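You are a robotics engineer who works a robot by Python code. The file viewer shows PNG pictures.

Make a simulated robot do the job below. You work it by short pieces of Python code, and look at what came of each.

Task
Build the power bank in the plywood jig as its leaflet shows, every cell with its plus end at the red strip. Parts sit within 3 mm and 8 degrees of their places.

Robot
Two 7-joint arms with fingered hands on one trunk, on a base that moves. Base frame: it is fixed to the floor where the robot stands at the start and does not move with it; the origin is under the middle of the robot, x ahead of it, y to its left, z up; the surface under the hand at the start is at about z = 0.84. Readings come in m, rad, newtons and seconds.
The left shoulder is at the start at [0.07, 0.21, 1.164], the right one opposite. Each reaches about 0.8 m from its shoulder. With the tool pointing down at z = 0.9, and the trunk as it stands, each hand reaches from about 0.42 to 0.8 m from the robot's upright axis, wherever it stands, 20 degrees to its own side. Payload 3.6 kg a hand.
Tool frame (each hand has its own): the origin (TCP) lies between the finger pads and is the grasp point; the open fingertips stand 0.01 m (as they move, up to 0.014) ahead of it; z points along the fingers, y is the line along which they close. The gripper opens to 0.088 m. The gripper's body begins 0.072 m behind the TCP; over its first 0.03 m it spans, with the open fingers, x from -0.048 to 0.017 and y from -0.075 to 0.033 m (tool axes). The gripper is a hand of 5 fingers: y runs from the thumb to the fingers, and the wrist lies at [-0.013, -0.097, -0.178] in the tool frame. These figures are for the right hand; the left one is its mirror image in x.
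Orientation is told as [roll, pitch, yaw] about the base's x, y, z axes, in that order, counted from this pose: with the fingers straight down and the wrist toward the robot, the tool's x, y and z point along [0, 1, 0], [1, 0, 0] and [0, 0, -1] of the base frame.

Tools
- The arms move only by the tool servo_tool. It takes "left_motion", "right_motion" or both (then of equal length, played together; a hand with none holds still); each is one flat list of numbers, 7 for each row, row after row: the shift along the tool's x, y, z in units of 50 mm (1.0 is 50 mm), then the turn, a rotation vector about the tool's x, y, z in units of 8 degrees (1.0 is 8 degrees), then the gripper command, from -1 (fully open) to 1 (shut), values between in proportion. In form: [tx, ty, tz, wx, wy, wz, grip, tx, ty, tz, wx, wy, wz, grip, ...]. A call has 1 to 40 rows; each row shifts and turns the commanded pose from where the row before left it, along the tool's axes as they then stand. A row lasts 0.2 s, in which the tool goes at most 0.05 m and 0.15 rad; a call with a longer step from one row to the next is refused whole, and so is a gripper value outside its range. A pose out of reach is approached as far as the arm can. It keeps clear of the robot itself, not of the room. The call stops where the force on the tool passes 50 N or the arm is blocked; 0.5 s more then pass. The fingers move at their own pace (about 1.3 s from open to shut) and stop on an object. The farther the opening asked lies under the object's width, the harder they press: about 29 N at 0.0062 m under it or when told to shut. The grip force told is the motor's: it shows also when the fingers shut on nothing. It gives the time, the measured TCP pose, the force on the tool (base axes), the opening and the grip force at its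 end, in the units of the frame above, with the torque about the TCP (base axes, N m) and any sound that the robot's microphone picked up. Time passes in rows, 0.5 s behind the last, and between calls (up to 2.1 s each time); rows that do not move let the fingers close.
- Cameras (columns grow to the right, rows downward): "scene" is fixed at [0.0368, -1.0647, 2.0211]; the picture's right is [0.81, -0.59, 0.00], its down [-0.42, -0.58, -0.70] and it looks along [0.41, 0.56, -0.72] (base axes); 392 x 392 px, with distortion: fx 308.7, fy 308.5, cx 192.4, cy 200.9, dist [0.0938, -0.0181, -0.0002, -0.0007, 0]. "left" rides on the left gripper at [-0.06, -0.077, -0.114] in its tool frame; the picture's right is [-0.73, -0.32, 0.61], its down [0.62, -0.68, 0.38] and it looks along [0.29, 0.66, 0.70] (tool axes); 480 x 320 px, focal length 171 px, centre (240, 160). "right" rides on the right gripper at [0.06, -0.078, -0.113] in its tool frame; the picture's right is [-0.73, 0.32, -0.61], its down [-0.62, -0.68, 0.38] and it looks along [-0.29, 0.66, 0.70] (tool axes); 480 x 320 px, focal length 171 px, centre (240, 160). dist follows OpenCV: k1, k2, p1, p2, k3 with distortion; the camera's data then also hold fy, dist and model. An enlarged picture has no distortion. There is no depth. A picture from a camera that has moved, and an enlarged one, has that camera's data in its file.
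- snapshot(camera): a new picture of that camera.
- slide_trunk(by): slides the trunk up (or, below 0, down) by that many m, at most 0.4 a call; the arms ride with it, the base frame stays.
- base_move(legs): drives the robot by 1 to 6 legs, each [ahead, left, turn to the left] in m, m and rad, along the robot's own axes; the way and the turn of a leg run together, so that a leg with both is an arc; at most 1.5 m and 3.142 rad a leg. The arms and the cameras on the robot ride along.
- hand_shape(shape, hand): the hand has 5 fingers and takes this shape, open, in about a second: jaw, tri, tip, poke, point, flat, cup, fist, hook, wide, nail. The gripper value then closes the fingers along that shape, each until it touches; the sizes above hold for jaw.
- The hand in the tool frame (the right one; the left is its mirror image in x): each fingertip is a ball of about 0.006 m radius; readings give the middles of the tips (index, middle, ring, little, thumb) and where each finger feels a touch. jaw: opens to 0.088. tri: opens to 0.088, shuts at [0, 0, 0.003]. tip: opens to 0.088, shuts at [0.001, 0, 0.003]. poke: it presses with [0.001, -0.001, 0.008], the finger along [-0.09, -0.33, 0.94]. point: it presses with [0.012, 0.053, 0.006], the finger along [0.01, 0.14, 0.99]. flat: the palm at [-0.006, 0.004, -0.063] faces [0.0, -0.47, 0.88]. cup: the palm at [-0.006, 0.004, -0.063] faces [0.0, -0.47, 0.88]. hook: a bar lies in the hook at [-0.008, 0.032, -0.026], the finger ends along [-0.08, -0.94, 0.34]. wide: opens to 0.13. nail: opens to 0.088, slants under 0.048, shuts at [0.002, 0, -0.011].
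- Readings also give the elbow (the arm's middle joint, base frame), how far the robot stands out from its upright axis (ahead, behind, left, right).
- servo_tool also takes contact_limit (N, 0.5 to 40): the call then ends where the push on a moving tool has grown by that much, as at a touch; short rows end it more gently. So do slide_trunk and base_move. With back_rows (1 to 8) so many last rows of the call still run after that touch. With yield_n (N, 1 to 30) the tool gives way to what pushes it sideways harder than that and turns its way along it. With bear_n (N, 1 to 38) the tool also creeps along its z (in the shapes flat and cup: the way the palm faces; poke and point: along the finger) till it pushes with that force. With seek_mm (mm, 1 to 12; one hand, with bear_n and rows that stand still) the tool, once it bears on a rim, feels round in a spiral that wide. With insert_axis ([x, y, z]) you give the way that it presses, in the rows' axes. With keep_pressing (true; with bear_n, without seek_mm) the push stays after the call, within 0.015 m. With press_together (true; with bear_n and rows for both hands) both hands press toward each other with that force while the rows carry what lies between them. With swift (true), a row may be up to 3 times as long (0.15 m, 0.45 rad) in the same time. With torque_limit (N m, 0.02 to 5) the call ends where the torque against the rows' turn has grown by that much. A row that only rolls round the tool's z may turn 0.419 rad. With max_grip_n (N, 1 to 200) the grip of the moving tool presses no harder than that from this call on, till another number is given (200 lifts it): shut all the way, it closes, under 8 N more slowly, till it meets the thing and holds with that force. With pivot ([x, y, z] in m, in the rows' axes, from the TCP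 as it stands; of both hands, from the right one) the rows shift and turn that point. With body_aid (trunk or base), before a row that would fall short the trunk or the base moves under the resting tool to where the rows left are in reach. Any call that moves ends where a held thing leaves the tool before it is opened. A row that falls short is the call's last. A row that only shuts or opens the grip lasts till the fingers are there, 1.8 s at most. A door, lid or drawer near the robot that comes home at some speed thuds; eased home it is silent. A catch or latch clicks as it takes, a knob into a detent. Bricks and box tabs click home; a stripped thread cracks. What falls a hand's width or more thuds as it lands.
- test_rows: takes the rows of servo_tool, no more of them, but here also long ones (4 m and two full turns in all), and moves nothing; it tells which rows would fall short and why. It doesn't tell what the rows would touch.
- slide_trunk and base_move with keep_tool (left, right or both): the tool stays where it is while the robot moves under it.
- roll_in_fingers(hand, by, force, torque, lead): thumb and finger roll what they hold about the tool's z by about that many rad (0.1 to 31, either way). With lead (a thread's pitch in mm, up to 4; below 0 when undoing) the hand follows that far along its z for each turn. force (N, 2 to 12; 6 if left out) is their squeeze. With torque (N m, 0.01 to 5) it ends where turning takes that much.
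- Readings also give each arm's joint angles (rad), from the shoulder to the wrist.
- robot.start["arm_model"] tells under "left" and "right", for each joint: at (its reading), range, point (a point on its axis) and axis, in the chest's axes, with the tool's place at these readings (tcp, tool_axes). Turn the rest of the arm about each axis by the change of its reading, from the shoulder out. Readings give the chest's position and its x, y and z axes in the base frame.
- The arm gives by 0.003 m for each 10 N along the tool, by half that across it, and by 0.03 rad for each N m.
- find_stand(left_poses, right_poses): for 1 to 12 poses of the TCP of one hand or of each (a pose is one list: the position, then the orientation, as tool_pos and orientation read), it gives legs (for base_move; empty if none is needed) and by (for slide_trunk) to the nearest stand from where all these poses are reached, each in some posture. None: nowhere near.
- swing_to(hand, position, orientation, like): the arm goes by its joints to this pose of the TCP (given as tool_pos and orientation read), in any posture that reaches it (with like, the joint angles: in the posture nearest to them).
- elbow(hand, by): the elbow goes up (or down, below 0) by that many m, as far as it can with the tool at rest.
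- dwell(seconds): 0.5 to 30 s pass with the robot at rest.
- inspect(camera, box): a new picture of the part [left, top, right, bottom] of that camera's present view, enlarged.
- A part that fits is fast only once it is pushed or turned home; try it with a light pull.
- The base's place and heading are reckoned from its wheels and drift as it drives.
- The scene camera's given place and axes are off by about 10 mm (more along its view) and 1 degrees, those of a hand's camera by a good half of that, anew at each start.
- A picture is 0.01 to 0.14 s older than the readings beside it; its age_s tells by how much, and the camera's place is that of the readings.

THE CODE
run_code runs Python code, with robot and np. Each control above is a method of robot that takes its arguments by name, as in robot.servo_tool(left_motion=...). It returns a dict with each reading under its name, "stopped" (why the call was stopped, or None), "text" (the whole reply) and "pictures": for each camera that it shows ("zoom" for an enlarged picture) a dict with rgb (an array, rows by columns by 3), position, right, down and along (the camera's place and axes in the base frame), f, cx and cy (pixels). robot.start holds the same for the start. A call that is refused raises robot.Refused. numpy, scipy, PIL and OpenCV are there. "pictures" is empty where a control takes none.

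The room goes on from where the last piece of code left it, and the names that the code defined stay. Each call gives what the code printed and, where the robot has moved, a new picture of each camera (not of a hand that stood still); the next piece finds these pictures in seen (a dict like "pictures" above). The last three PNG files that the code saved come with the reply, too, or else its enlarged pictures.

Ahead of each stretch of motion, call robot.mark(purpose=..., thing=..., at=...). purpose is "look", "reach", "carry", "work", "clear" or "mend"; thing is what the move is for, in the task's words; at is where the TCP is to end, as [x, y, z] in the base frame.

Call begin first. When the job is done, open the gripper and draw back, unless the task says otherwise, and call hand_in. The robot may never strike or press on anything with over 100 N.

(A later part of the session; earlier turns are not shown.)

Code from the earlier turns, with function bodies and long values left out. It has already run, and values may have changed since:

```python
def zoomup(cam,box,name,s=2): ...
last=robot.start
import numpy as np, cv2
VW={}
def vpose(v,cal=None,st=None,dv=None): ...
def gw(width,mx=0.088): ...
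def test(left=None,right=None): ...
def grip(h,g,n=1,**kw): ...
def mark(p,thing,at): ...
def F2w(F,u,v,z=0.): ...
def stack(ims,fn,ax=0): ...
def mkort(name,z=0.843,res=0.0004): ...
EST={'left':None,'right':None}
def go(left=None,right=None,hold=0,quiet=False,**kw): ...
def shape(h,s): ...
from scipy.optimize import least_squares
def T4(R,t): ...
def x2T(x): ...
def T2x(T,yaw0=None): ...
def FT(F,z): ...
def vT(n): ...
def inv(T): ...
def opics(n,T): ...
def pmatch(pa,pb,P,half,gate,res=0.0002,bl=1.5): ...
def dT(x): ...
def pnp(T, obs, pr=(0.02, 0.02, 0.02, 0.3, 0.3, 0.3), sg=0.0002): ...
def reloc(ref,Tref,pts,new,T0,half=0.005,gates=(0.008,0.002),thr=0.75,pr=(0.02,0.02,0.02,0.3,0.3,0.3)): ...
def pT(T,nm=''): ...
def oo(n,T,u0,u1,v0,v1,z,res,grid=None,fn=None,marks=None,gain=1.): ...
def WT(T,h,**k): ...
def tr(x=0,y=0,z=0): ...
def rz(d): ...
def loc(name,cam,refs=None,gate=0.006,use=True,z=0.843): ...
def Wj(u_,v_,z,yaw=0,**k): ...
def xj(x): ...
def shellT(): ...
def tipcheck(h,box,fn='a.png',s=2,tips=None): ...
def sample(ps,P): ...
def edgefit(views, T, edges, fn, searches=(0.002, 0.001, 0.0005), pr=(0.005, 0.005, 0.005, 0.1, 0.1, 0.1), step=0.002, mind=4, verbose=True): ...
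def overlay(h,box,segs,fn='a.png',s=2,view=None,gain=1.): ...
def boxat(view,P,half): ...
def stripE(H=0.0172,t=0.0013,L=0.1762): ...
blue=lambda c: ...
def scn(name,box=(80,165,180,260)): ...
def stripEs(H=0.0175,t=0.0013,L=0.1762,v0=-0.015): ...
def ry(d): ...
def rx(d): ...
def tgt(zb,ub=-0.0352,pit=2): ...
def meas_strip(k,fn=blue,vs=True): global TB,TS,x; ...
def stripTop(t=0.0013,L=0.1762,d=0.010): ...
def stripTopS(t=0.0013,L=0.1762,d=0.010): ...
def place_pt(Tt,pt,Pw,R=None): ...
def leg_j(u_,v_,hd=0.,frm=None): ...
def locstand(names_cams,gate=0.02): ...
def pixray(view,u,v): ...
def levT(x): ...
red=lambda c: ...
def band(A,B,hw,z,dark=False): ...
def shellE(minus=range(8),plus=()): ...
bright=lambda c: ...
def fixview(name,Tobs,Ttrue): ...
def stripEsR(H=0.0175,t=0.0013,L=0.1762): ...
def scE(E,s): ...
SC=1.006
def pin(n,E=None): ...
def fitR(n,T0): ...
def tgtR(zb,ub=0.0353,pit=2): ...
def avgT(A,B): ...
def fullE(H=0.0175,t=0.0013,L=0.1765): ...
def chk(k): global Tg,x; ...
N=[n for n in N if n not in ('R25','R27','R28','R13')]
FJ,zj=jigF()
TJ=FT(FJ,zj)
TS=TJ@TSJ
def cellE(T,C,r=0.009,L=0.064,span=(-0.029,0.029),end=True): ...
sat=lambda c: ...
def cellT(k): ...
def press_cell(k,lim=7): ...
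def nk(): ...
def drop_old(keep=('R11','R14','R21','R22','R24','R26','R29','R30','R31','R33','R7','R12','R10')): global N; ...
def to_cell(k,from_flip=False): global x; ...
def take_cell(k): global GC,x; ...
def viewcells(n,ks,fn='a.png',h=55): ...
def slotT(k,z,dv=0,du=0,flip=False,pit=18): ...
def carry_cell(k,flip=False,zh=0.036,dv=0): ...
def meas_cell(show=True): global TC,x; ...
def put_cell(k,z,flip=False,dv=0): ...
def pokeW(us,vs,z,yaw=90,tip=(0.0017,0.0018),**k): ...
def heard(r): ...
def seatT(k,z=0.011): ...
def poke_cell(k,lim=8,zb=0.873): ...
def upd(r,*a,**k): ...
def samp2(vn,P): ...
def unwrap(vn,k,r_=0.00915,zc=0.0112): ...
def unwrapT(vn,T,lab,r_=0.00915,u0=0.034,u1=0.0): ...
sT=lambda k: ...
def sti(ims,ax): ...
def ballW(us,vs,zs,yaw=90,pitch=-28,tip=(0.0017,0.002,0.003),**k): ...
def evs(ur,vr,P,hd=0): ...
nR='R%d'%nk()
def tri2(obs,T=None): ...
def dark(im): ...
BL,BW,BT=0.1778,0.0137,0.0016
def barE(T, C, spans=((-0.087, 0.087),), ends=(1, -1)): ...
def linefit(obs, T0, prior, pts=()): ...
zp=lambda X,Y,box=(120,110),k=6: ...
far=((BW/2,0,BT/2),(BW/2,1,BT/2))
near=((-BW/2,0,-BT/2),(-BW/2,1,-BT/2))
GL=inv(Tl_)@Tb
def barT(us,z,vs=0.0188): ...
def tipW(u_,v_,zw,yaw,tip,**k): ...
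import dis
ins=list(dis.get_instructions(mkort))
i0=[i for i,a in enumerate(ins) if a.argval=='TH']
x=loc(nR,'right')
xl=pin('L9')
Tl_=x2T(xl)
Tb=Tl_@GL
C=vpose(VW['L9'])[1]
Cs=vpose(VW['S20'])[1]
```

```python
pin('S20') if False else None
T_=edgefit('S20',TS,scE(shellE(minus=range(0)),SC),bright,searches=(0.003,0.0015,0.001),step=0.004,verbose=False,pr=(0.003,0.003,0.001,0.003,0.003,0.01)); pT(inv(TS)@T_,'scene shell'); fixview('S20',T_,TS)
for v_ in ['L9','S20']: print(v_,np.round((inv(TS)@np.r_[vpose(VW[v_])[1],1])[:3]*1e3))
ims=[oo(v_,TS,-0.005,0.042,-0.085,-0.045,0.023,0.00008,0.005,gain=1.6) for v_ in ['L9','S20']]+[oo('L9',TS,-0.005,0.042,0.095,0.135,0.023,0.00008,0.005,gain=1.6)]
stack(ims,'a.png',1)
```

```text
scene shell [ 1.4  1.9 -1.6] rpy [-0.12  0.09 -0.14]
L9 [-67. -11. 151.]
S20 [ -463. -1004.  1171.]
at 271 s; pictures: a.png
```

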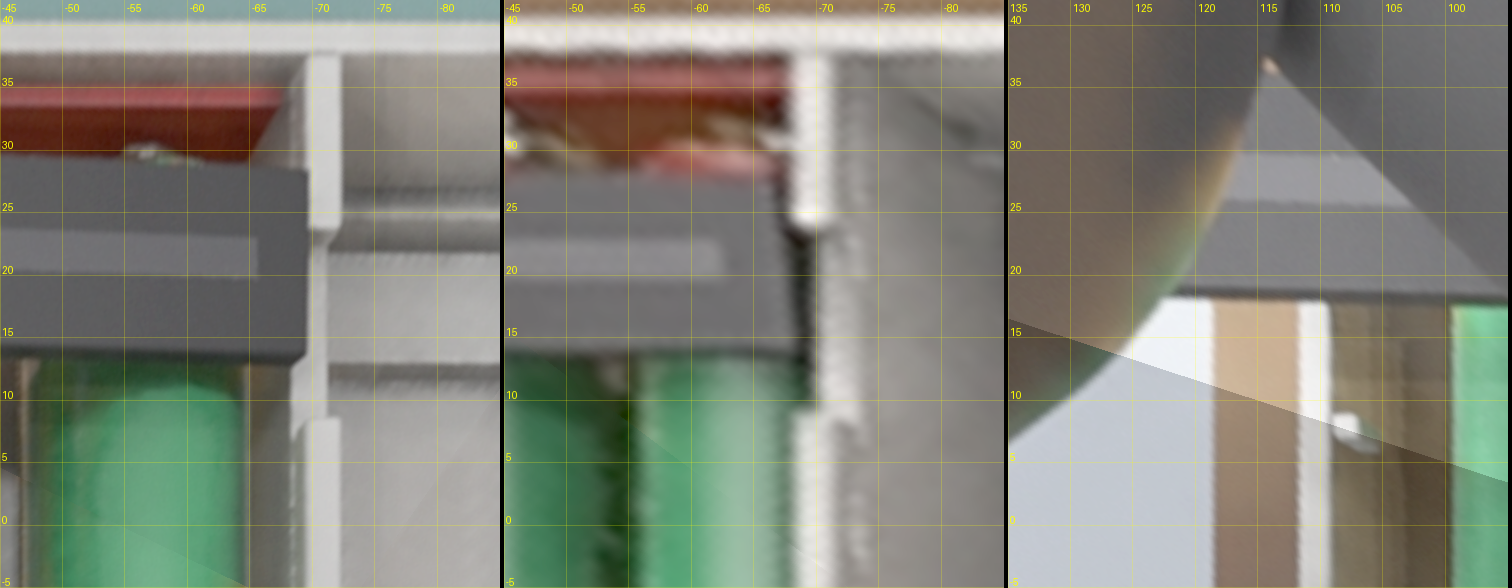

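```python
BL=0.1785
def oray(vn,u_,v_,z,T=None):
    T=TS if T is None else T
    C=vpose(VW[vn])[1]; d=(T@np.r_[u_*1e-3,v_*1e-3,z*1e-3,1])[:3]-C; return C,d/np.linalg.norm(d)
def linefit2(obs,T0,prior,pinch=None,sg=0.0002):
    def f(p):
        T=T0@dT(p); res=[]
        for (C,d),(p0,p1),w_ in obs:
            a=(T@np.r_[p0,1])[:3]; e=T[:3,:3]@(np.array(p1)-np.array(p0)); nn=np.cross(d,e); nn/=np.linalg.norm(nn)
            res.append((a-C)@nn/(sg*w_))
        if pinch is not None:
            q=(inv(T)@np.r_[pinch,1])[:3]; res+=[q[0]/0.0008,q[2]/0.0008]
        return np.r_[res,p/np.array(prior)]
    s=least_squares(f,np.zeros(6)); print('res',np.round(s.fun,1)); return T0@dT(s.x)
endR=((0,-BL/2,BT/2),(1,-BL/2,BT/2)); mid=((0,0,BT/2),(0,1,BT/2))
o=[(oray('L9',a,b,23),near,1) for a,b in [(13.0,-68.5),(13.6,-45),(18.3,123),(17.6,96)]]+[(oray('L9',a,b,23),far,1) for a,b in [(28.3,-69.5),(29.7,-45)]]
o+=[(oray('L9',a,b,23),endR,1) for a,b in [(28.3,-69.6),(13.8,-69.6)]]+[(oray('L9',a,b,23),mid,1) for a,b in [(21.3,-65.5),(27.6,110)]]
o+=[(oray('S20',a-0.6,b-1.2,23),endR,2) for a,b in [(28,-66.3),(14.2,-68.3)]]+[(oray('S20',a-0.6,b-1.2,23),mid,2) for a,b in [(21.1,-62.5),(21.4,-46)]]
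Pp=(Tl_@np.r_[0.0003,-0.002,-0.0049,1])[:3]
Tb=linefit2(o,Tl_@GL@rx(7),(0.01,0.01,0.01,0.3,0.2,0.3),pinch=Pp)
pT(inv(TS)@Tb,'bar in shell'); GL=inv(Tl_)@Tb; pT(GL,'GL'); print('pinch in bar',np.round((inv(Tb)@np.r_[Pp,1])[:3]*1e3,1))
for s in (1,-1): print(np.round((inv(TS)@Tb@np.r_[0,s*BL/2,0,1])[:3]*1e3,1))
overlay('left',boxat('L9',Tb[:3,3]+TS[:3,1]*-0.01,125),[(Tb,barE(Tb,C))],'a.png',view='L9',s=3,gain=1.5)
overlay('scene',boxat('S20',Tb[:3,3],22),[(Tb,barE(Tb,Cs))],'b.png',view='S20',s=2,gain=1.5)
```

```text
res [-0.2  0.1  0.1 -0.1  0.6 -0.6  0.1 -0.1 -0.3  0.2  0.3 -0.5  0.8  0.1  0.7  0.3  0.  -0.3  0.   0.  -0.5  0.2]
bar in shell [15.8 19.3 34.4] rpy [ 7.27 -5.54  2.35]
GL [-0.9 -2.6 -4. ] rpy [-153.27    0.01   94.03]
pinch in bar [0.5 1.5 0.2]
[ 11.1 107.8  45.6]
[ 20.5 -69.1  23.1]
at 271 s; pictures: a.png, b.png
```

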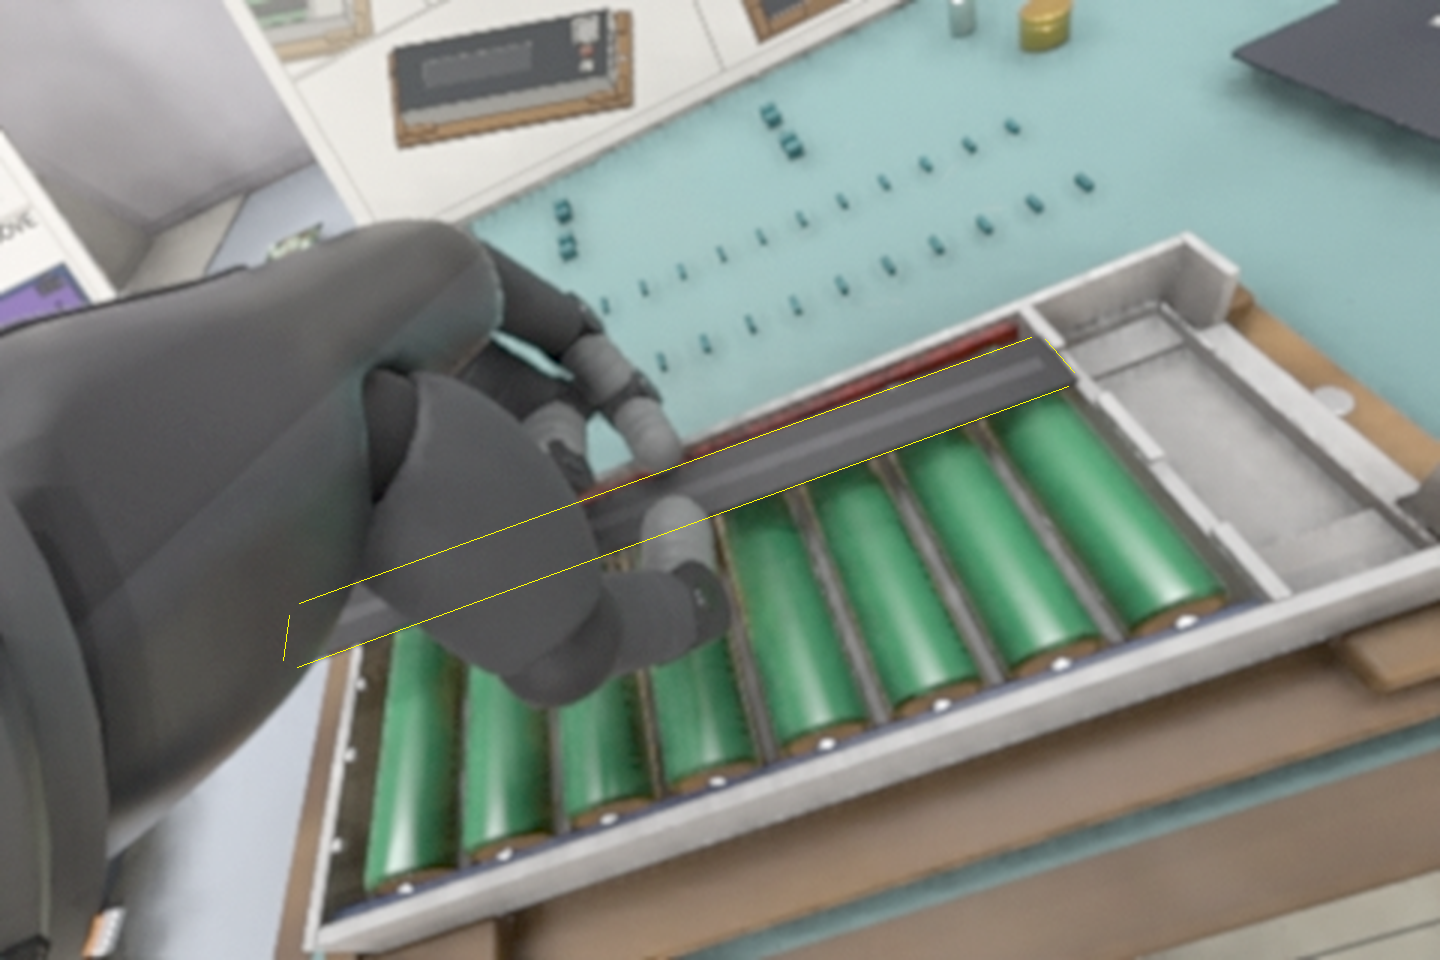

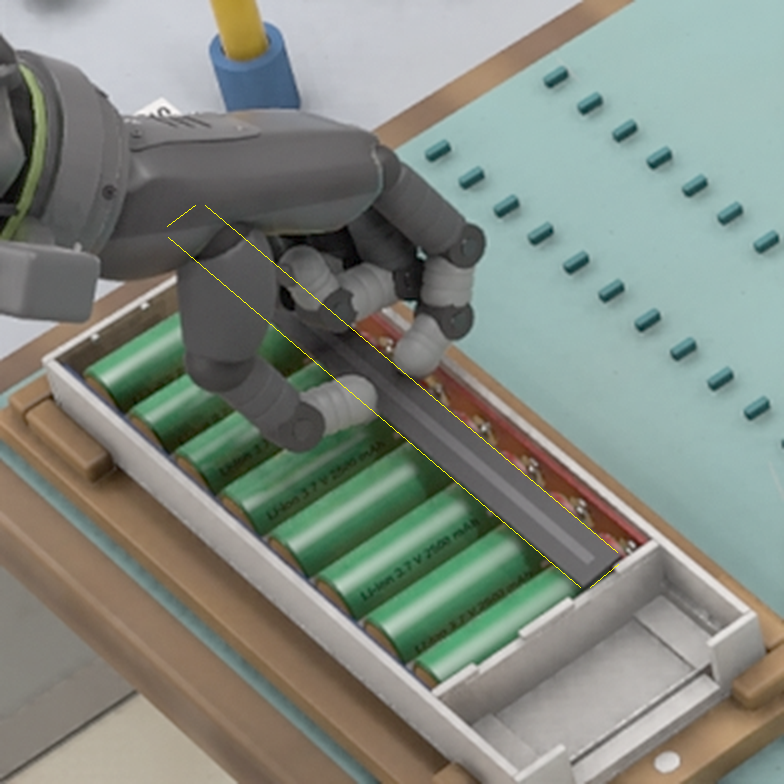

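```python
EST['left']=xl; EST['right']=x
wl=[WT(barT(0.0161,0.034,0.019)@rx(2.5)@inv(GL),'left',v=0.006,w=0.06,b=0.003),WT(barT(0.0161,0.0275,0.019)@inv(GL),'left',v=0.004,w=0.06)]
print(xj(wl[-1]['x'])); rt=test(left=wl)
def fit_bar(vn,T0,Tt,pin_t,use_scene=True,show=True,cam='left'):
    # edge fit of the dark bar in the hand view and the scene view
    C=vpose(VW[vn])[1]
    return T0
if 'every row' in rt['text']:
    r=go(left=wl,hold=1)
    xl=loc('L10','left'); xl=pin('L10'); Tl_=x2T(xl); Tb=Tl_@GL; pT(inv(TS)@Tb,'bar by grip')
    scn('S21'); VW['S21']['dv']=VW['S20']['dv'].copy()
    T_=edgefit('S21',TS,scE(shellE(minus=range(0)),SC),bright,searches=(0.003,0.0015,0.001),step=0.004,verbose=False,pr=(0.003,0.003,0.001,0.003,0.003,0.01)); pT(inv(TS)@T_,'scene shell'); fixview('S21',T_,TS)
    ims=[oo(v_,TS,-0.005,0.042,-0.085,-0.045,0.023,0.00008,0.005,gain=1.6) for v_ in ['L10','S21']]+[oo('L10',TS,-0.005,0.042,0.085,0.125,0.023,0.00008,0.005,gain=1.6)]
    stack(ims,'a.png',1)
    overlay('left',boxat('L10',Tb[:3,3]+TS[:3,1]*-0.01,125),[(Tb,barE(Tb,vpose(VW['L10'])[1]))],'b.png',view='L10',s=3,gain=1.5)
```

```text
[ 18.6   18.29 870.96 -26.66   2.18   3.59]
rows 6 every row is in reach
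left fingertips at the last pose, as now bent (base frame): [[0.335, 0.037, 0.88], [0.319, 0.059, 0.91], [0.313, 0.073, 0.909], [0.309, 0.083, 0.908], [0.315, 0.032, 0.881]]
stopped: None | t 272.4 ['left_touch: [[-0.0003, 0.0052, -0.0052], -, -, -, [0.0014, -0.009, -0.0046]]', "left joints allow a turn about the tool's z of: [6.109, -2.618]"]
  left [0.3138 0.0206 0.8705] [-26.81   2.01  14.05] F [0.3, -0.4, 0.1] T [0.04, -0.02, -0.02] w 0.0074 gf 4.5 mrg 0.50 
  err mm/deg left [ 0.21  0.1  -0.46 -0.16 -0.18 -0.01]
L10 tracks (133, 258) dv [ 0.06  0.19  0.48 -0.3   3.33 -0.61]
  view-cmd mm/deg [ 0.47  0.85 -0.81 -0.06 -0.01 -0.05]  view-read [ 0.26  0.75 -0.35  0.1   0.16 -0.04]
  pin L10 [ 0.4  0.  -0.2] rpy [-0.08 -0.16 -0.14]
bar by grip [16.3 19.7 26.9] rpy [0.02 0.15 0.08]
scene shell [ 1.6  2.1 -1.8] rpy [ 0.01 -0.05 -0.1 ]
at 272 s; pictures: scene, left, a.png, b.png
```

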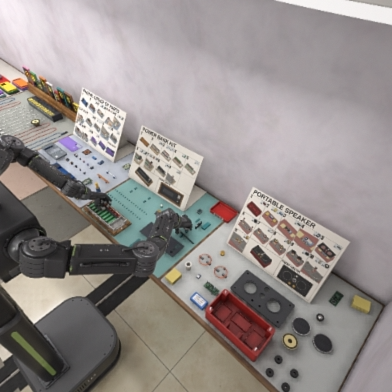

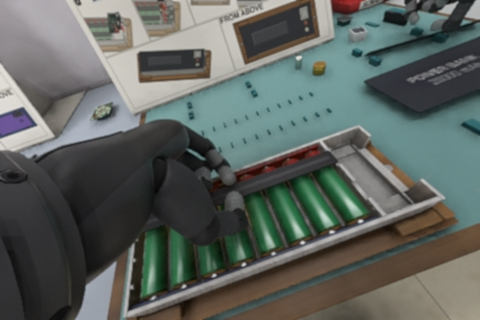

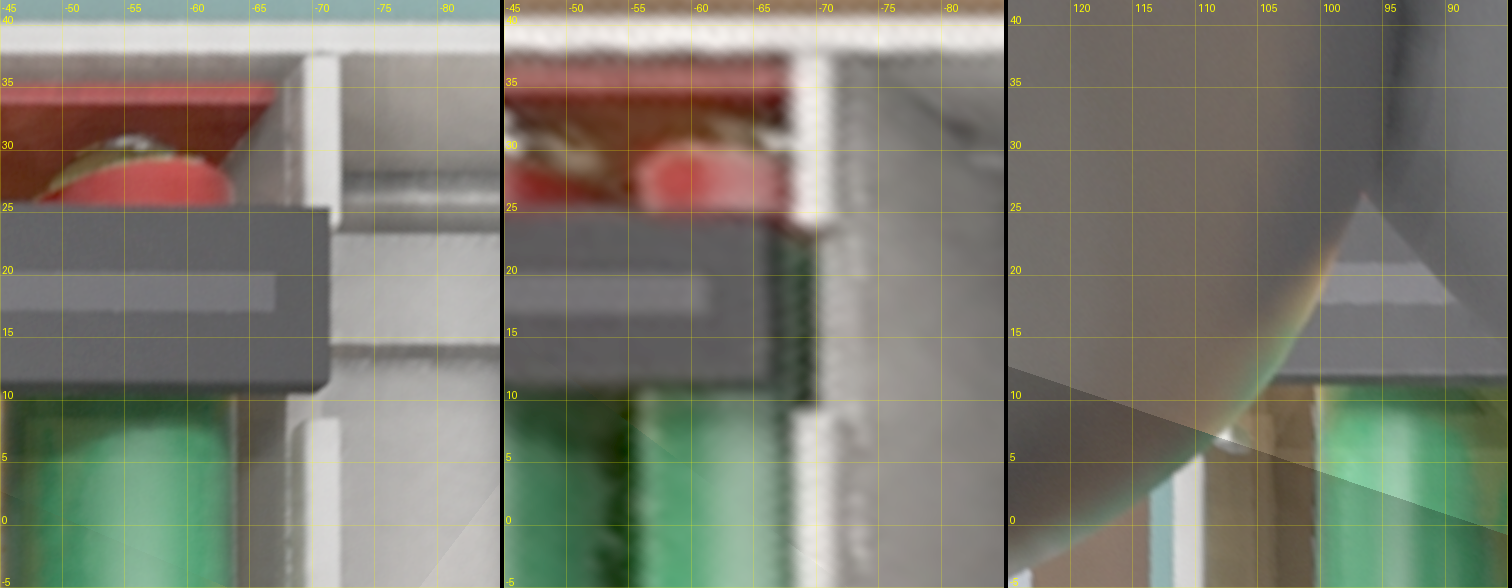

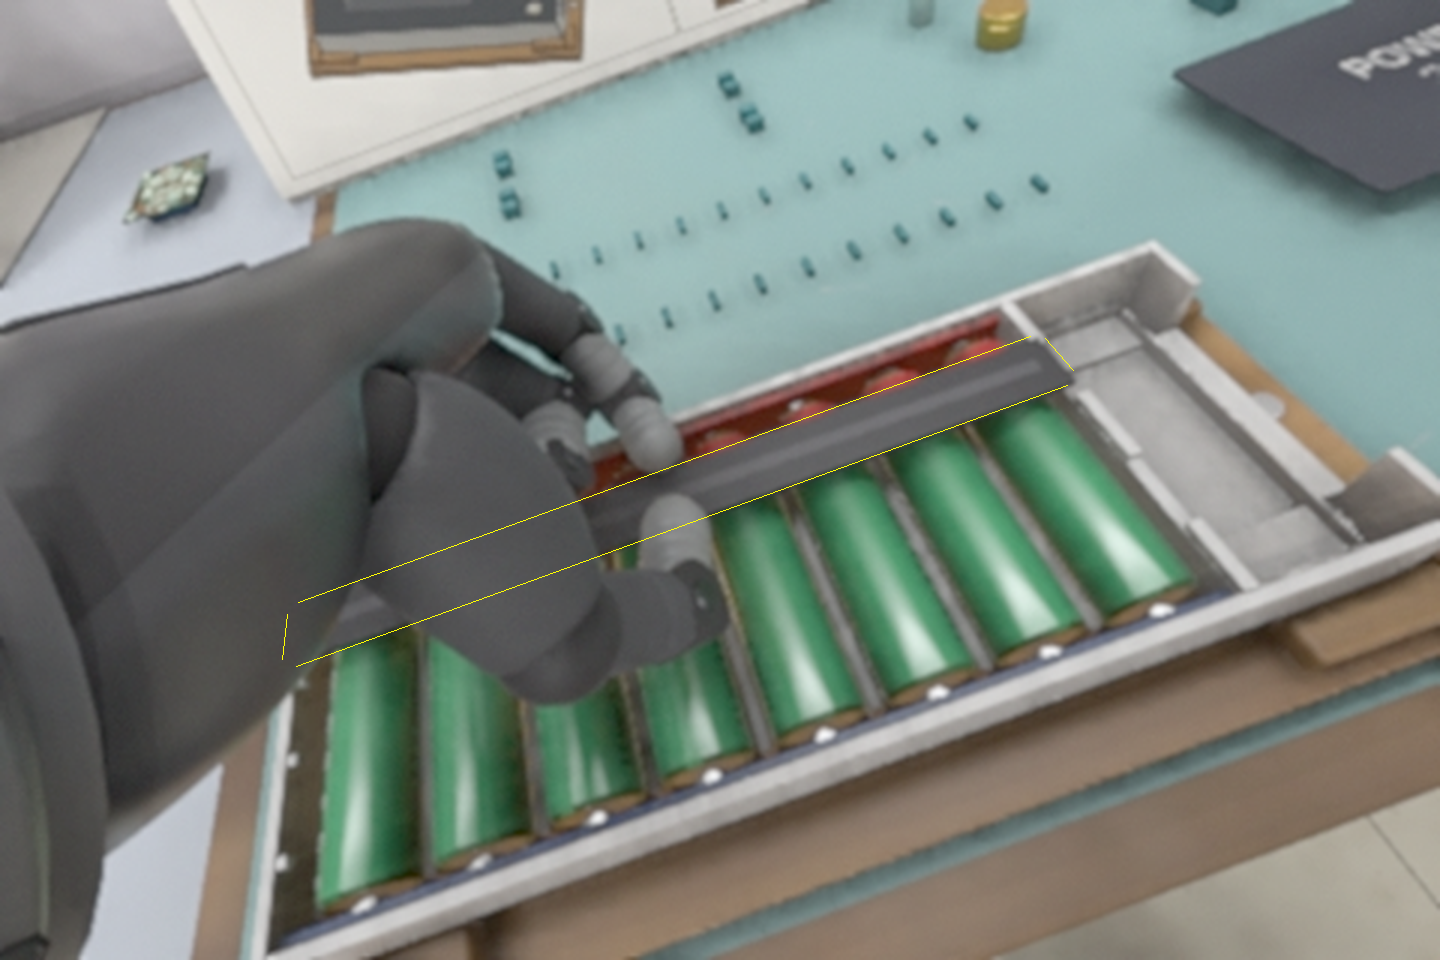

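```python
EST['left']=xl
r=go(left=[WT(barT(0.0161,0.0185,0.019)@inv(GL),'left',v=0.002)],contact_limit=6)
xl=loc('L11','left'); xl=pin('L11'); Tl_=x2T(xl); Tb=Tl_@GL; pT(inv(TS)@Tb,'bar by grip')
Tg=barT(0.0161,0.0211,0.019)
overlay('left',boxat('L11',Tb[:3,3]+TS[:3,1]*-0.01,125),[(Tg,barE(Tg,vpose(VW['L11'])[1]))],'b.png',view='L11',s=3,gain=1.5)
scn('S21'); VW['S21']['dv']=VW['S20']['dv'].copy()
overlay('scene',boxat('S21',Tb[:3,3],22),[],'a.png',view='S21',s=2,gain=1.5)
```

```text
stopped: stopped in row 6 (left hand): the force on the tool changed by as much as was asked; the commanded pose now lies on the row's line, as far along as the tool got | t 274.0 ['left_touch: [[0.0004, 0.0048, -0.0061], -, -, -, [-0.0003, -0.009, -0.0056]]', "left joints allow a turn about the tool's z of: [6.109, -2.618]", "stopped in row 6 (left hand): the force on the tool changed by as much as was asked; the commanded pose now lies on the row's line, as far along as the tool got"]
  left [0.3136 0.0208 0.8678] [-26.81   2.01  14.05] F [-0.1, 0.0, -0.2] T [-0.01, -0.02, 0.01] w 0.007 gf 5.3 mrg 0.50 
  err mm/deg left [ 0.07  0.32  5.84 -0.16 -0.18 -0.01]
L11 tracks (156, 366) dv [-0.33  0.75  0.09  0.67  4.58  3.07]
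  view-cmd mm/deg [-0.17  0.25  0.23  0.2   0.24  0.03]  view-read [-0.17  0.25  0.23  0.2   0.24  0.03]
  pin L11 [ 0.   0.4 -0.2] rpy [-0.28  0.15 -0.09]
bar by grip [16.  19.1 24.9] rpy [ 0.32 -0.08  0.11]
at 274 s; pictures: scene, b.png, a.png
```

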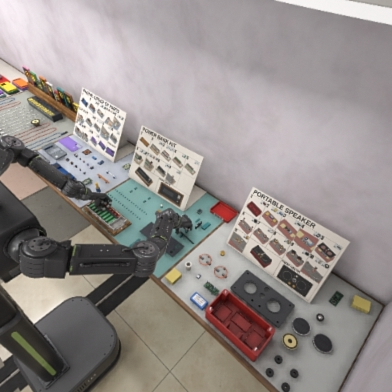

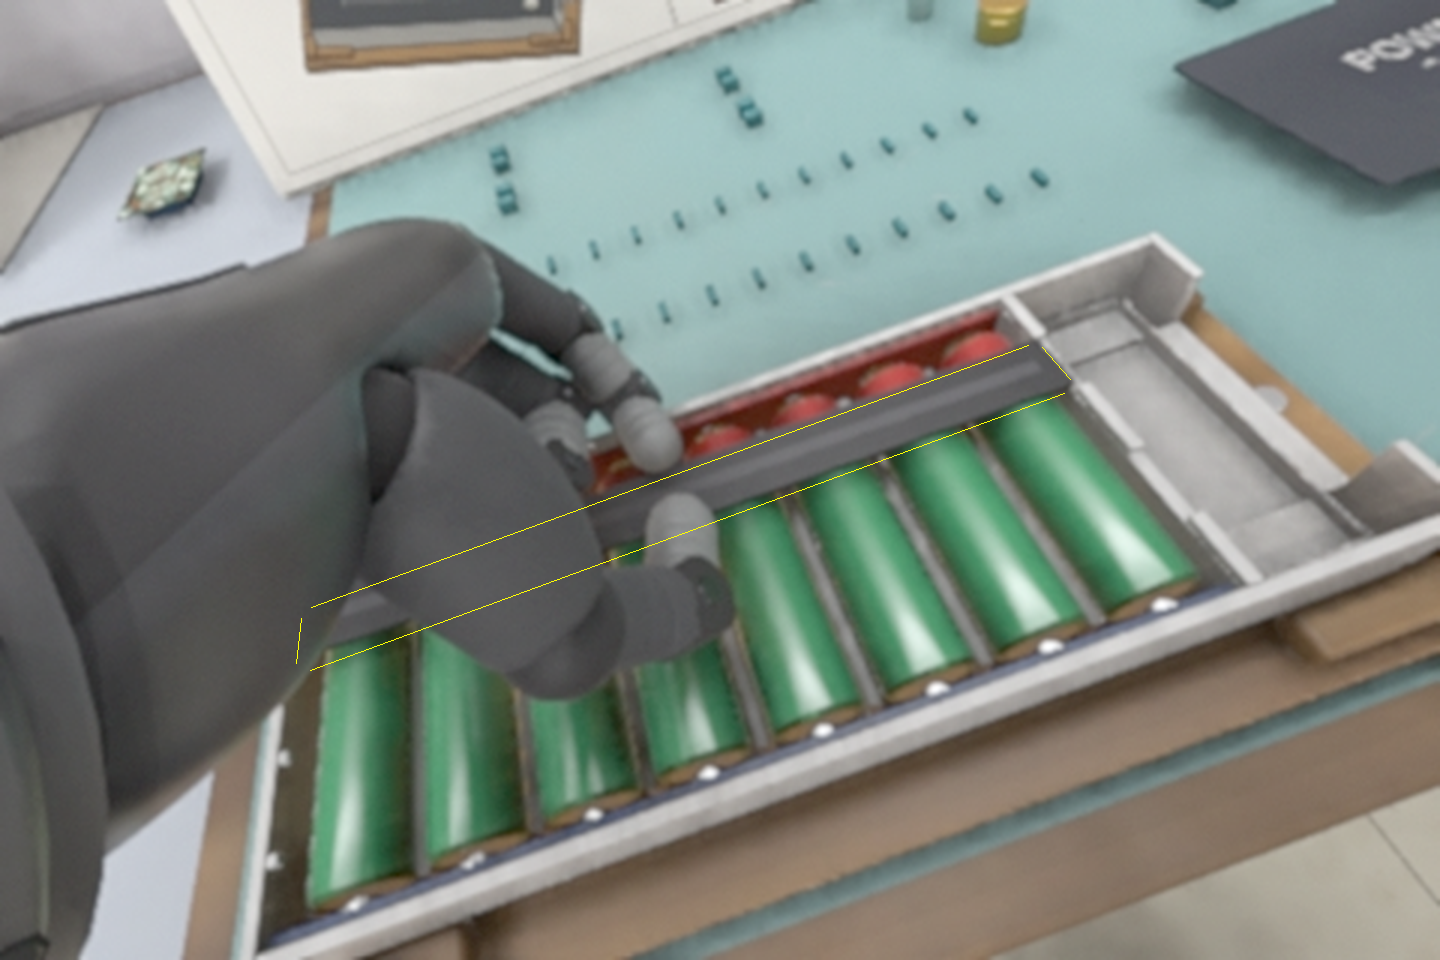

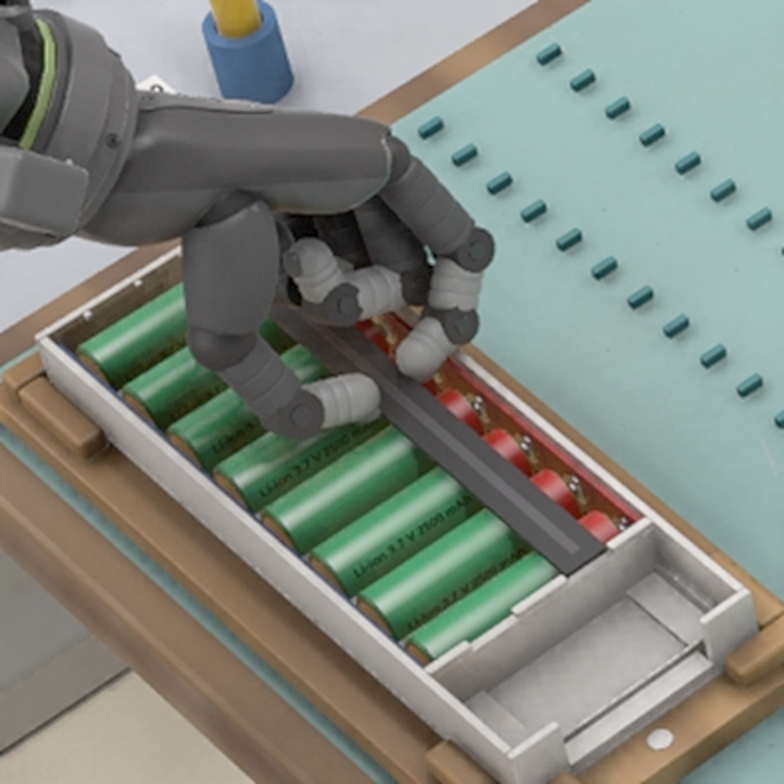

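```python
ims=[oo(v_,TS,-0.005,0.042,-0.085,-0.045,0.023,0.00008,0.005,gain=1.6) for v_ in ['L11','S21']]+[oo('L11',TS,-0.005,0.042,0.085,0.125,0.023,0.00008,0.005,gain=1.6)]
stack(ims,'a.png',1); print(last['left_fingertips'], np.round((inv(TS)@np.r_[vpose(VW['L11'])[1],1])[:3]*1e3))
stack([oo(v_,TS,-0.005,0.042,-0.03,0.09,0.023,0.0001,0.005,gain=1.6) for v_ in ['L11','S21']],'b.png',0)
```

```text
[[-0.0036, 0.0082, -0.0096], [0.0062, -0.0024, -0.0483], [0.0214, -0.0047, -0.0541], [0.0309, -0.0052, -0.0576], [-0.0032, -0.0122, -0.0114]] [-56.   7. 151.]
at 274 s; pictures: a.png, b.png
```

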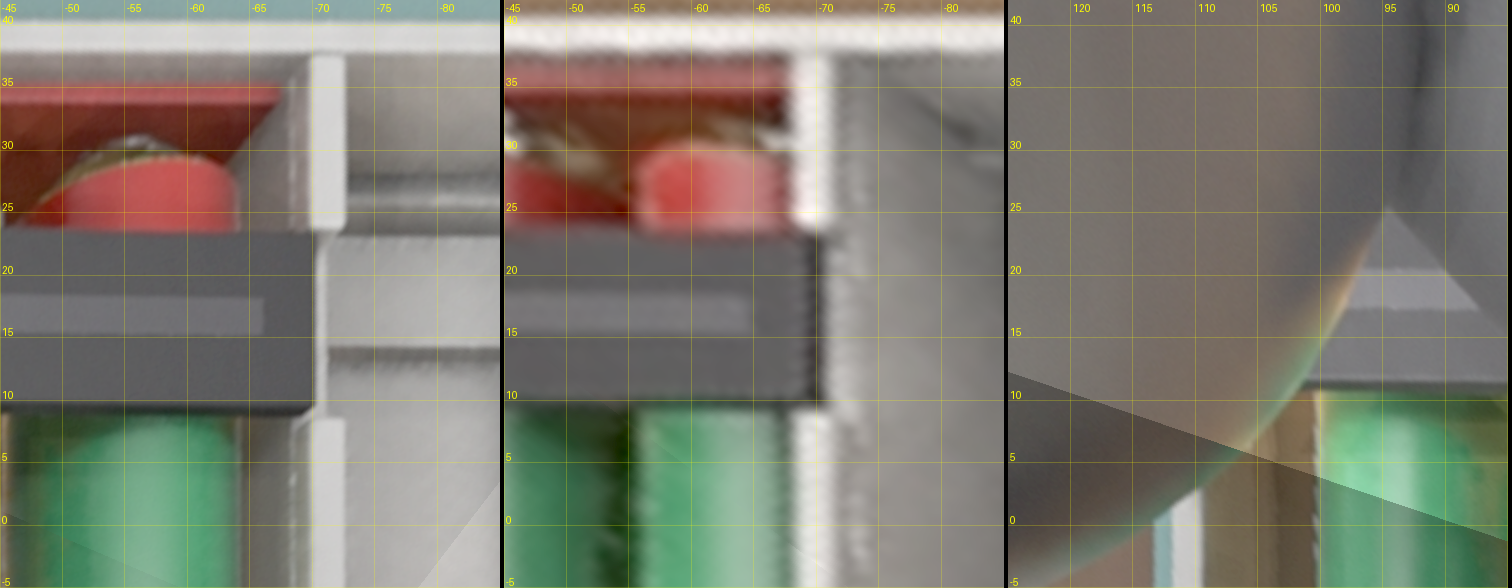

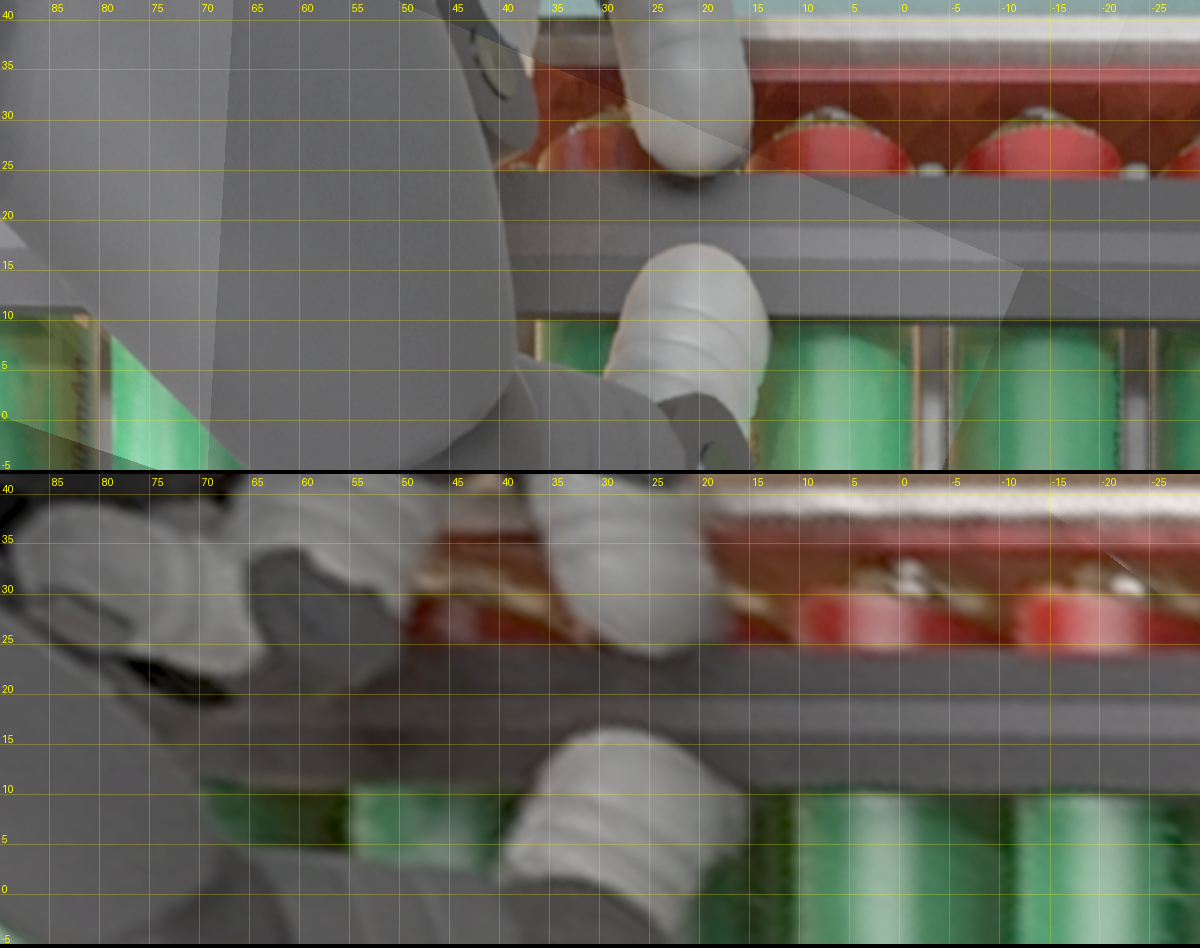

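```python
mark('clear','hold-down bar',F2w(FJ,0.018,0.019,0.895))
r=grip('left',gw(0.0155))
EST['left']=xl; a=xj(xl)
wl=[Wj(a[0]/1e3,a[1]/1e3,a[2]/1e3+0.008,a[5],roll=a[3],pitch=a[4],v=0.005,b=0.004),Wj(0.0145,0.0205,0.898,0,v=0.015)]
rt=test(left=wl)
if 'every row' in rt['text']:
    go(left=wl,quiet=True); r=shape('left','poke'); print(r['left_fingertips'])
    xl=loc('L12','left'); xl=pin('L12')
    overlay('left',boxat('L12',Tg[:3,3]+TS[:3,1]*-0.0,125),[(Tg,barE(Tg,vpose(VW['L12'])[1]))],'b.png',view='L12',s=3,gain=1.5)
    scn('S21'); VW['S21']['dv']=VW['S20']['dv'].copy()
    stack([oo(v_,TS,-0.005,0.042,-0.08,0.115,0.022,0.00014,0.01,gain=1.6) for v_ in ['L12','S21']],'a.png',0)
```

```text
stopped: None | t 275.5 ['left_mean force: [-0.04, 0.04, -0.06]', "left joints allow a turn about the tool's z of: [6.109, -2.618]"]
  left [0.3132 0.021  0.8683] [-26.81   2.01  14.05] F [-0.3, 0.3, -0.3] T [0.02, 0.0, 0.0] w 0.0162 gf 0.1 mrg 0.50 
rows 7 every row is in reach
left fingertips at the last pose, as now bent (base frame): [[0.337, 0.035, 0.908], [0.318, 0.041, 0.938], [0.314, 0.054, 0.946], [0.31, 0.062, 0.95], [0.31, 0.028, 0.91]]
[[-0.0026, 0.0036, 0.0025], [0.0074, -0.0035, -0.0345], [0.021, -0.006, -0.042], [0.0327, -0.0078, -0.0461], [-0.0093, 0.0013, -0.0329]]
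L12 tracks (132, 411) dv [-1.09 -1.19 -0.19  1.48  3.28  0.12]
  view-cmd mm/deg [ 0.99 -0.66  1.63 -0.46 -0.32 -0.18]  view-read [ 0.27 -1.56  0.33  0.11  0.08 -0.04]
  pin L12 [ 0.3  0.  -0.1] rpy [ 0.09 -0.23 -0.02]
at 279 s; pictures: scene, left, b.png, a.png
```

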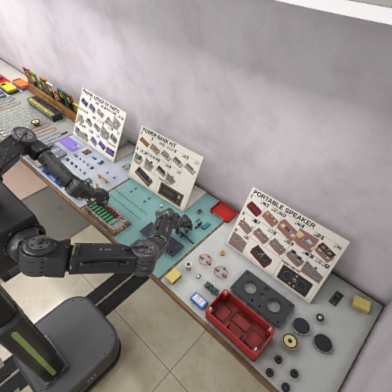

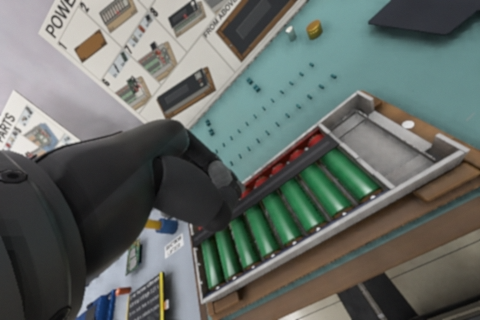

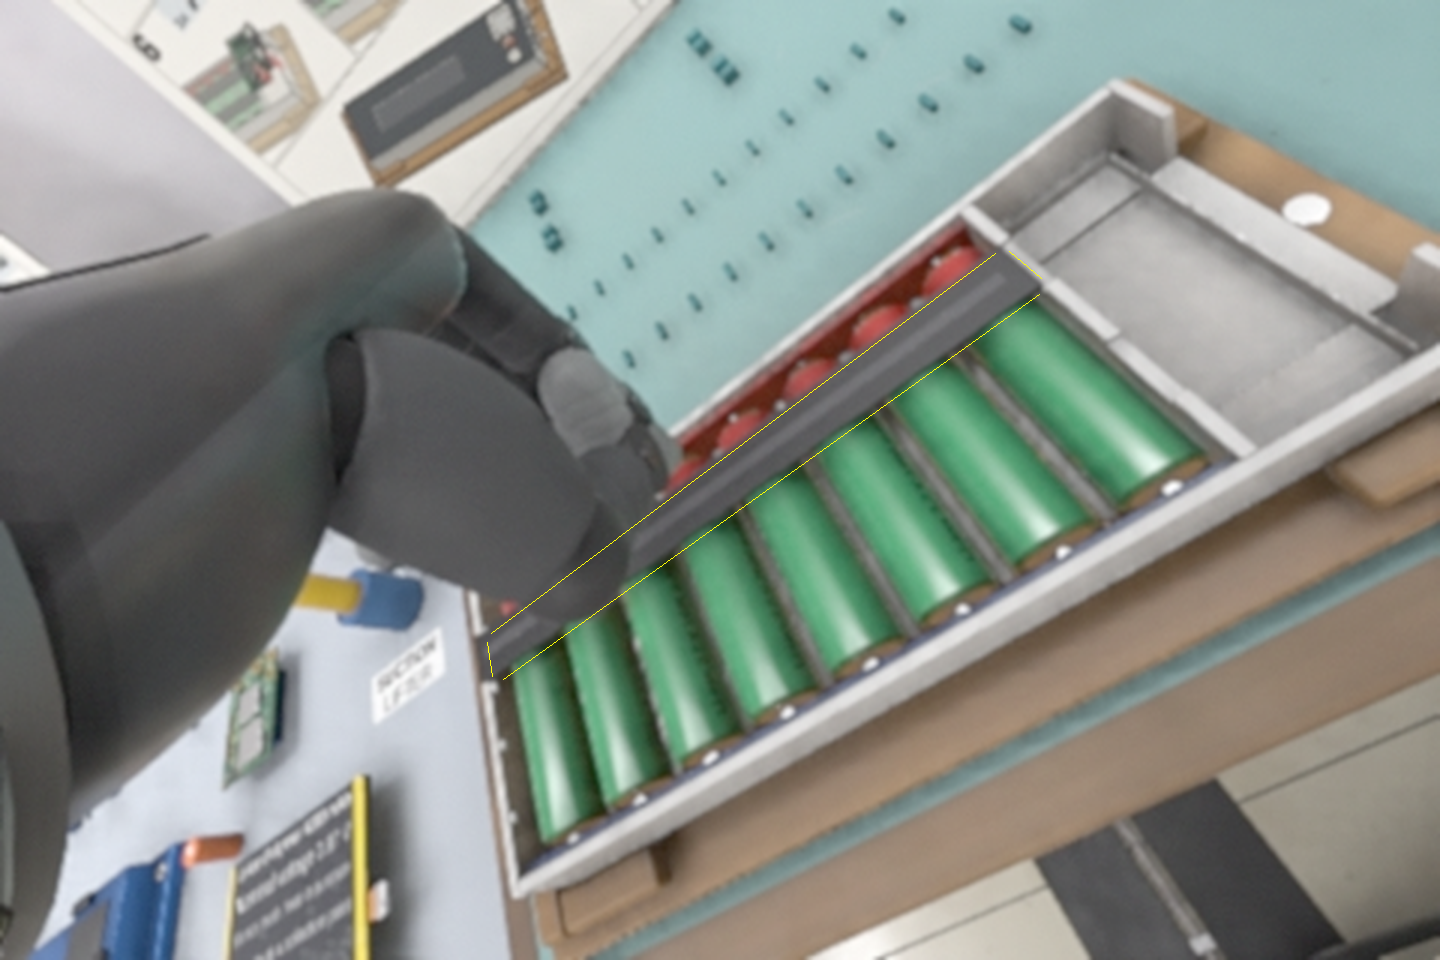

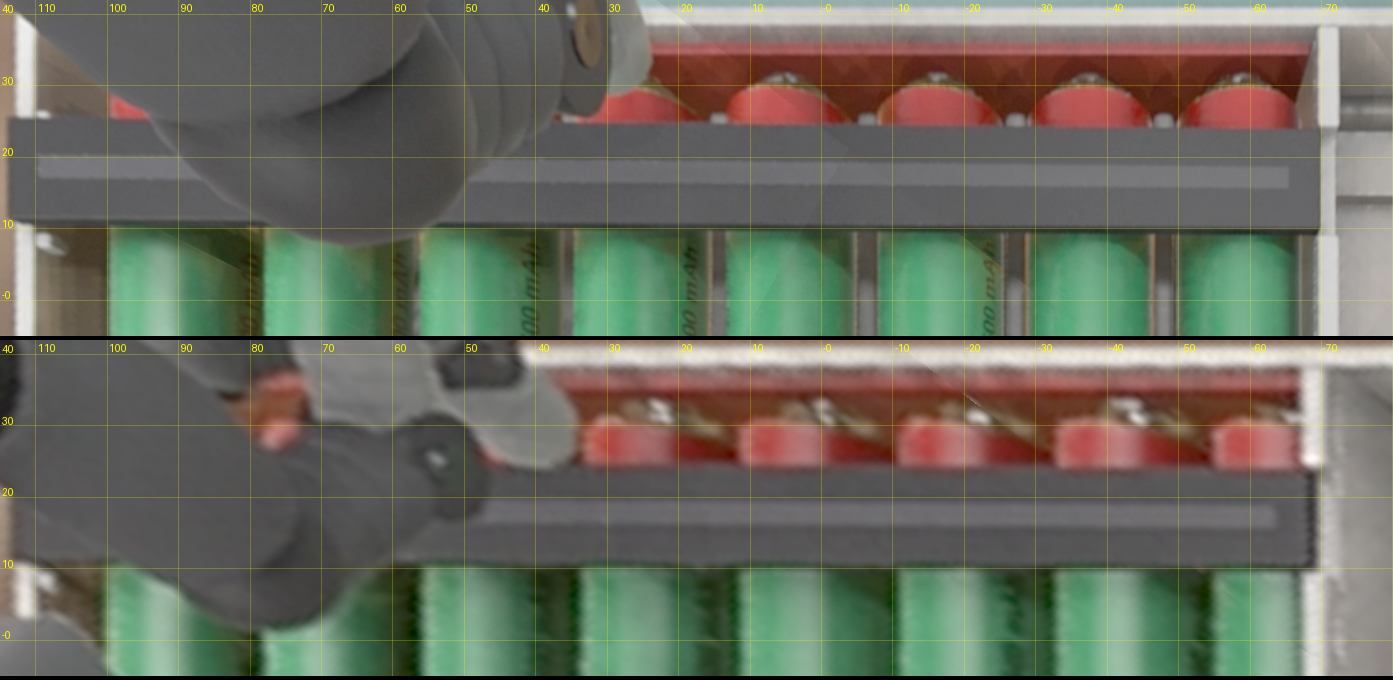

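```python
print(np.round((inv(TS)@np.r_[vpose(VW['L12'])[1],1])[:3]*1e3))
stack([oo('L12',TS,0.002,0.032,0.098,0.118,0.023,0.00004,0.002,gain=1.7),oo('L12',TS,0.002,0.032,-0.078,-0.058,0.023,0.00004,0.002,gain=1.7),oo('S21',TS,0.002,0.032,-0.078,-0.058,0.023,0.00004,0.002,gain=1.7)],'a.png',1)
stack([oo(v_,TJ,0.178,0.202,-0.275,-0.24,-0.0079,0.00006,0.005,gain=2.2) for v_ in ['R22',nR]]+[oo(v_,TJ,0.16,0.184,-0.44,-0.42,-0.0079,0.00006,0.005,gain=2.2) for v_ in [nR]],'b.png',1)
print(np.round((inv(TJ)@np.r_[vpose(VW[nR])[1],1])[:3]*1e3))
```

```text
[-65. -41. 164.]
[ 123. -282.  119.]
at 279 s; pictures: a.png, b.png
```

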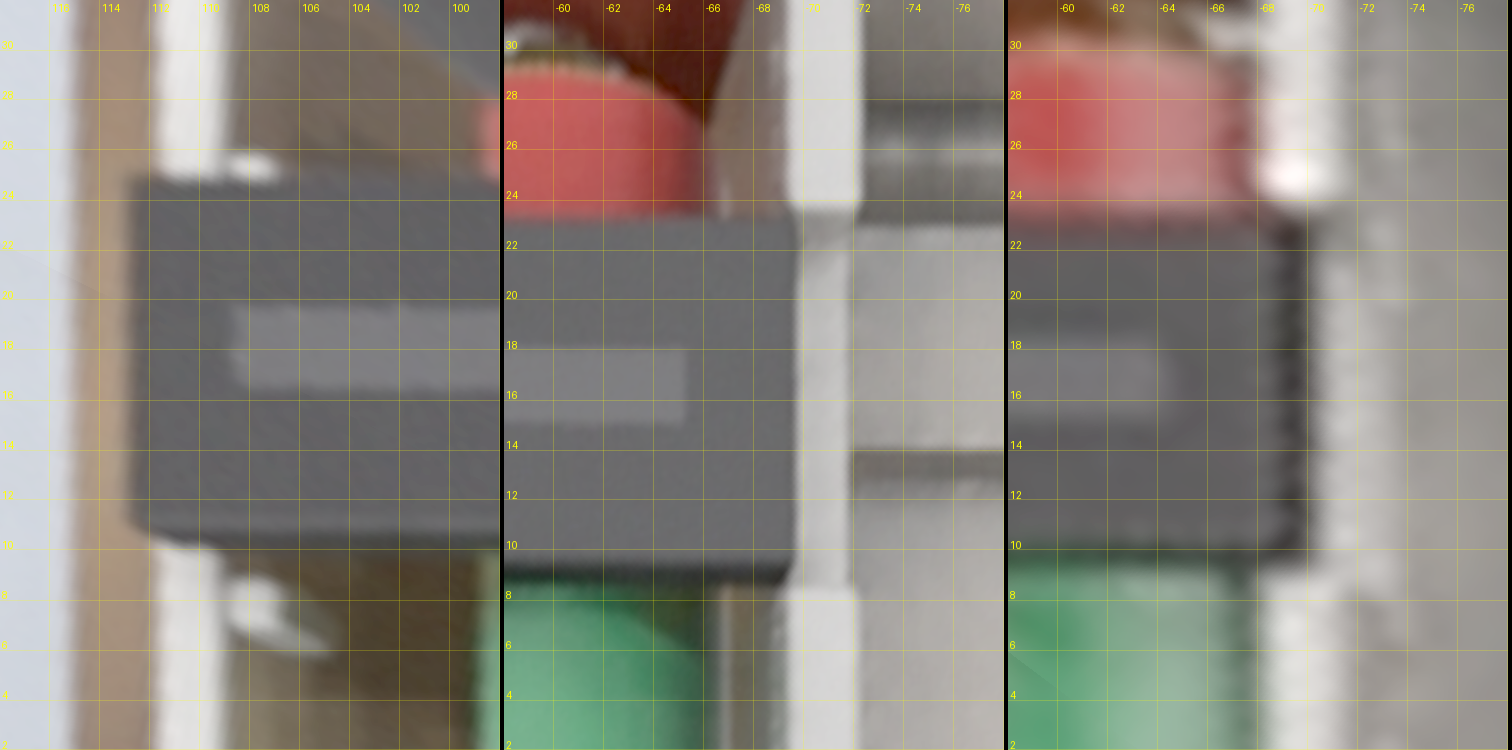

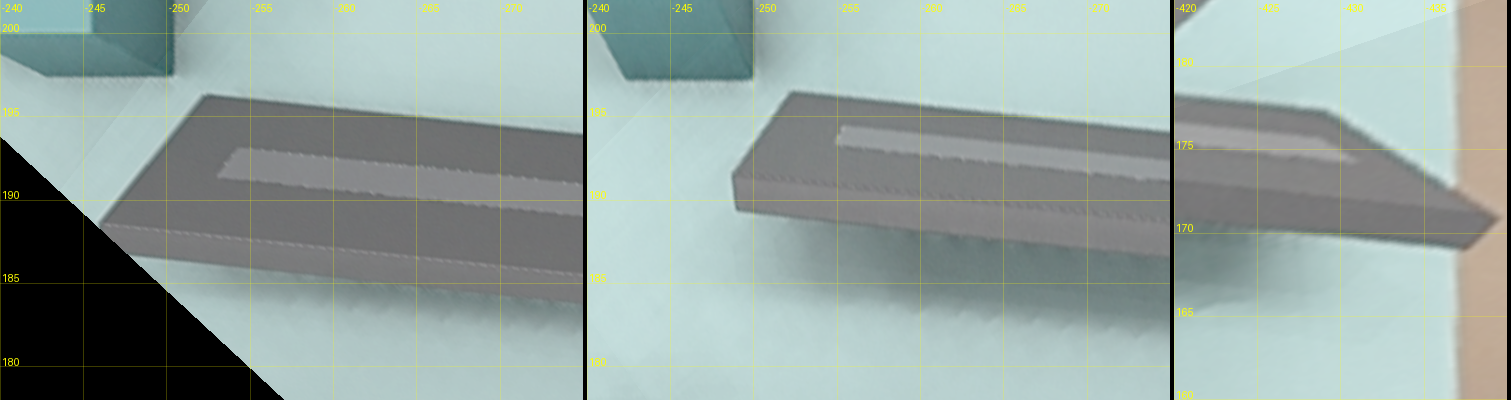

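```python
EST['left']=xl
TIPL=(-0.0026,0.003)
mark('reach','hold-down bar',pokeW(0.017,0.116,0.882,0,TIPL)['x'][:3])
wl=[pokeW(0.017,0.113,0.892,0,TIPL,v=0.02)]
go(left=wl,quiet=True,hold=1)
xl=loc('L13','left'); xl=pin('L13'); print(xj(xl),np.round((inv(TS)@np.r_[vpose(VW['L13'])[1],1])[:3]*1e3))
scn('S22'); VW['S22']['dv']=VW['S20']['dv'].copy()
stack([oo(v_,TS,0.002,0.032,0.098,0.118,0.023,0.00004,0.002,gain=1.7) for v_ in ['L12','L13','S22']],'a.png',1)
stack([oo(v_,TS,-0.005,0.042,-0.08,0.115,0.023,0.00014,0.01,gain=1.6) for v_ in ['L13','S22']],'b.png',0)
```

```text
L13 tracks (121, 386) dv [ 0.22 -0.08 -0.39  2.23  1.1  -0.35]
  view-cmd mm/deg [-0.98  0.59 -2.23  0.02 -0.05 -0.19]  view-read [-1.14 -1.05 -0.53  0.14  0.18  0.07]
  pin L13 [ 0.8 -0.2 -1.2] rpy [ 0.14 -0.78 -0.01]
[ 12.88 116.81 890.52  -0.12   0.73  -0.19] [-66.  55. 155.]
at 281 s; pictures: scene, left, a.png, b.png
```

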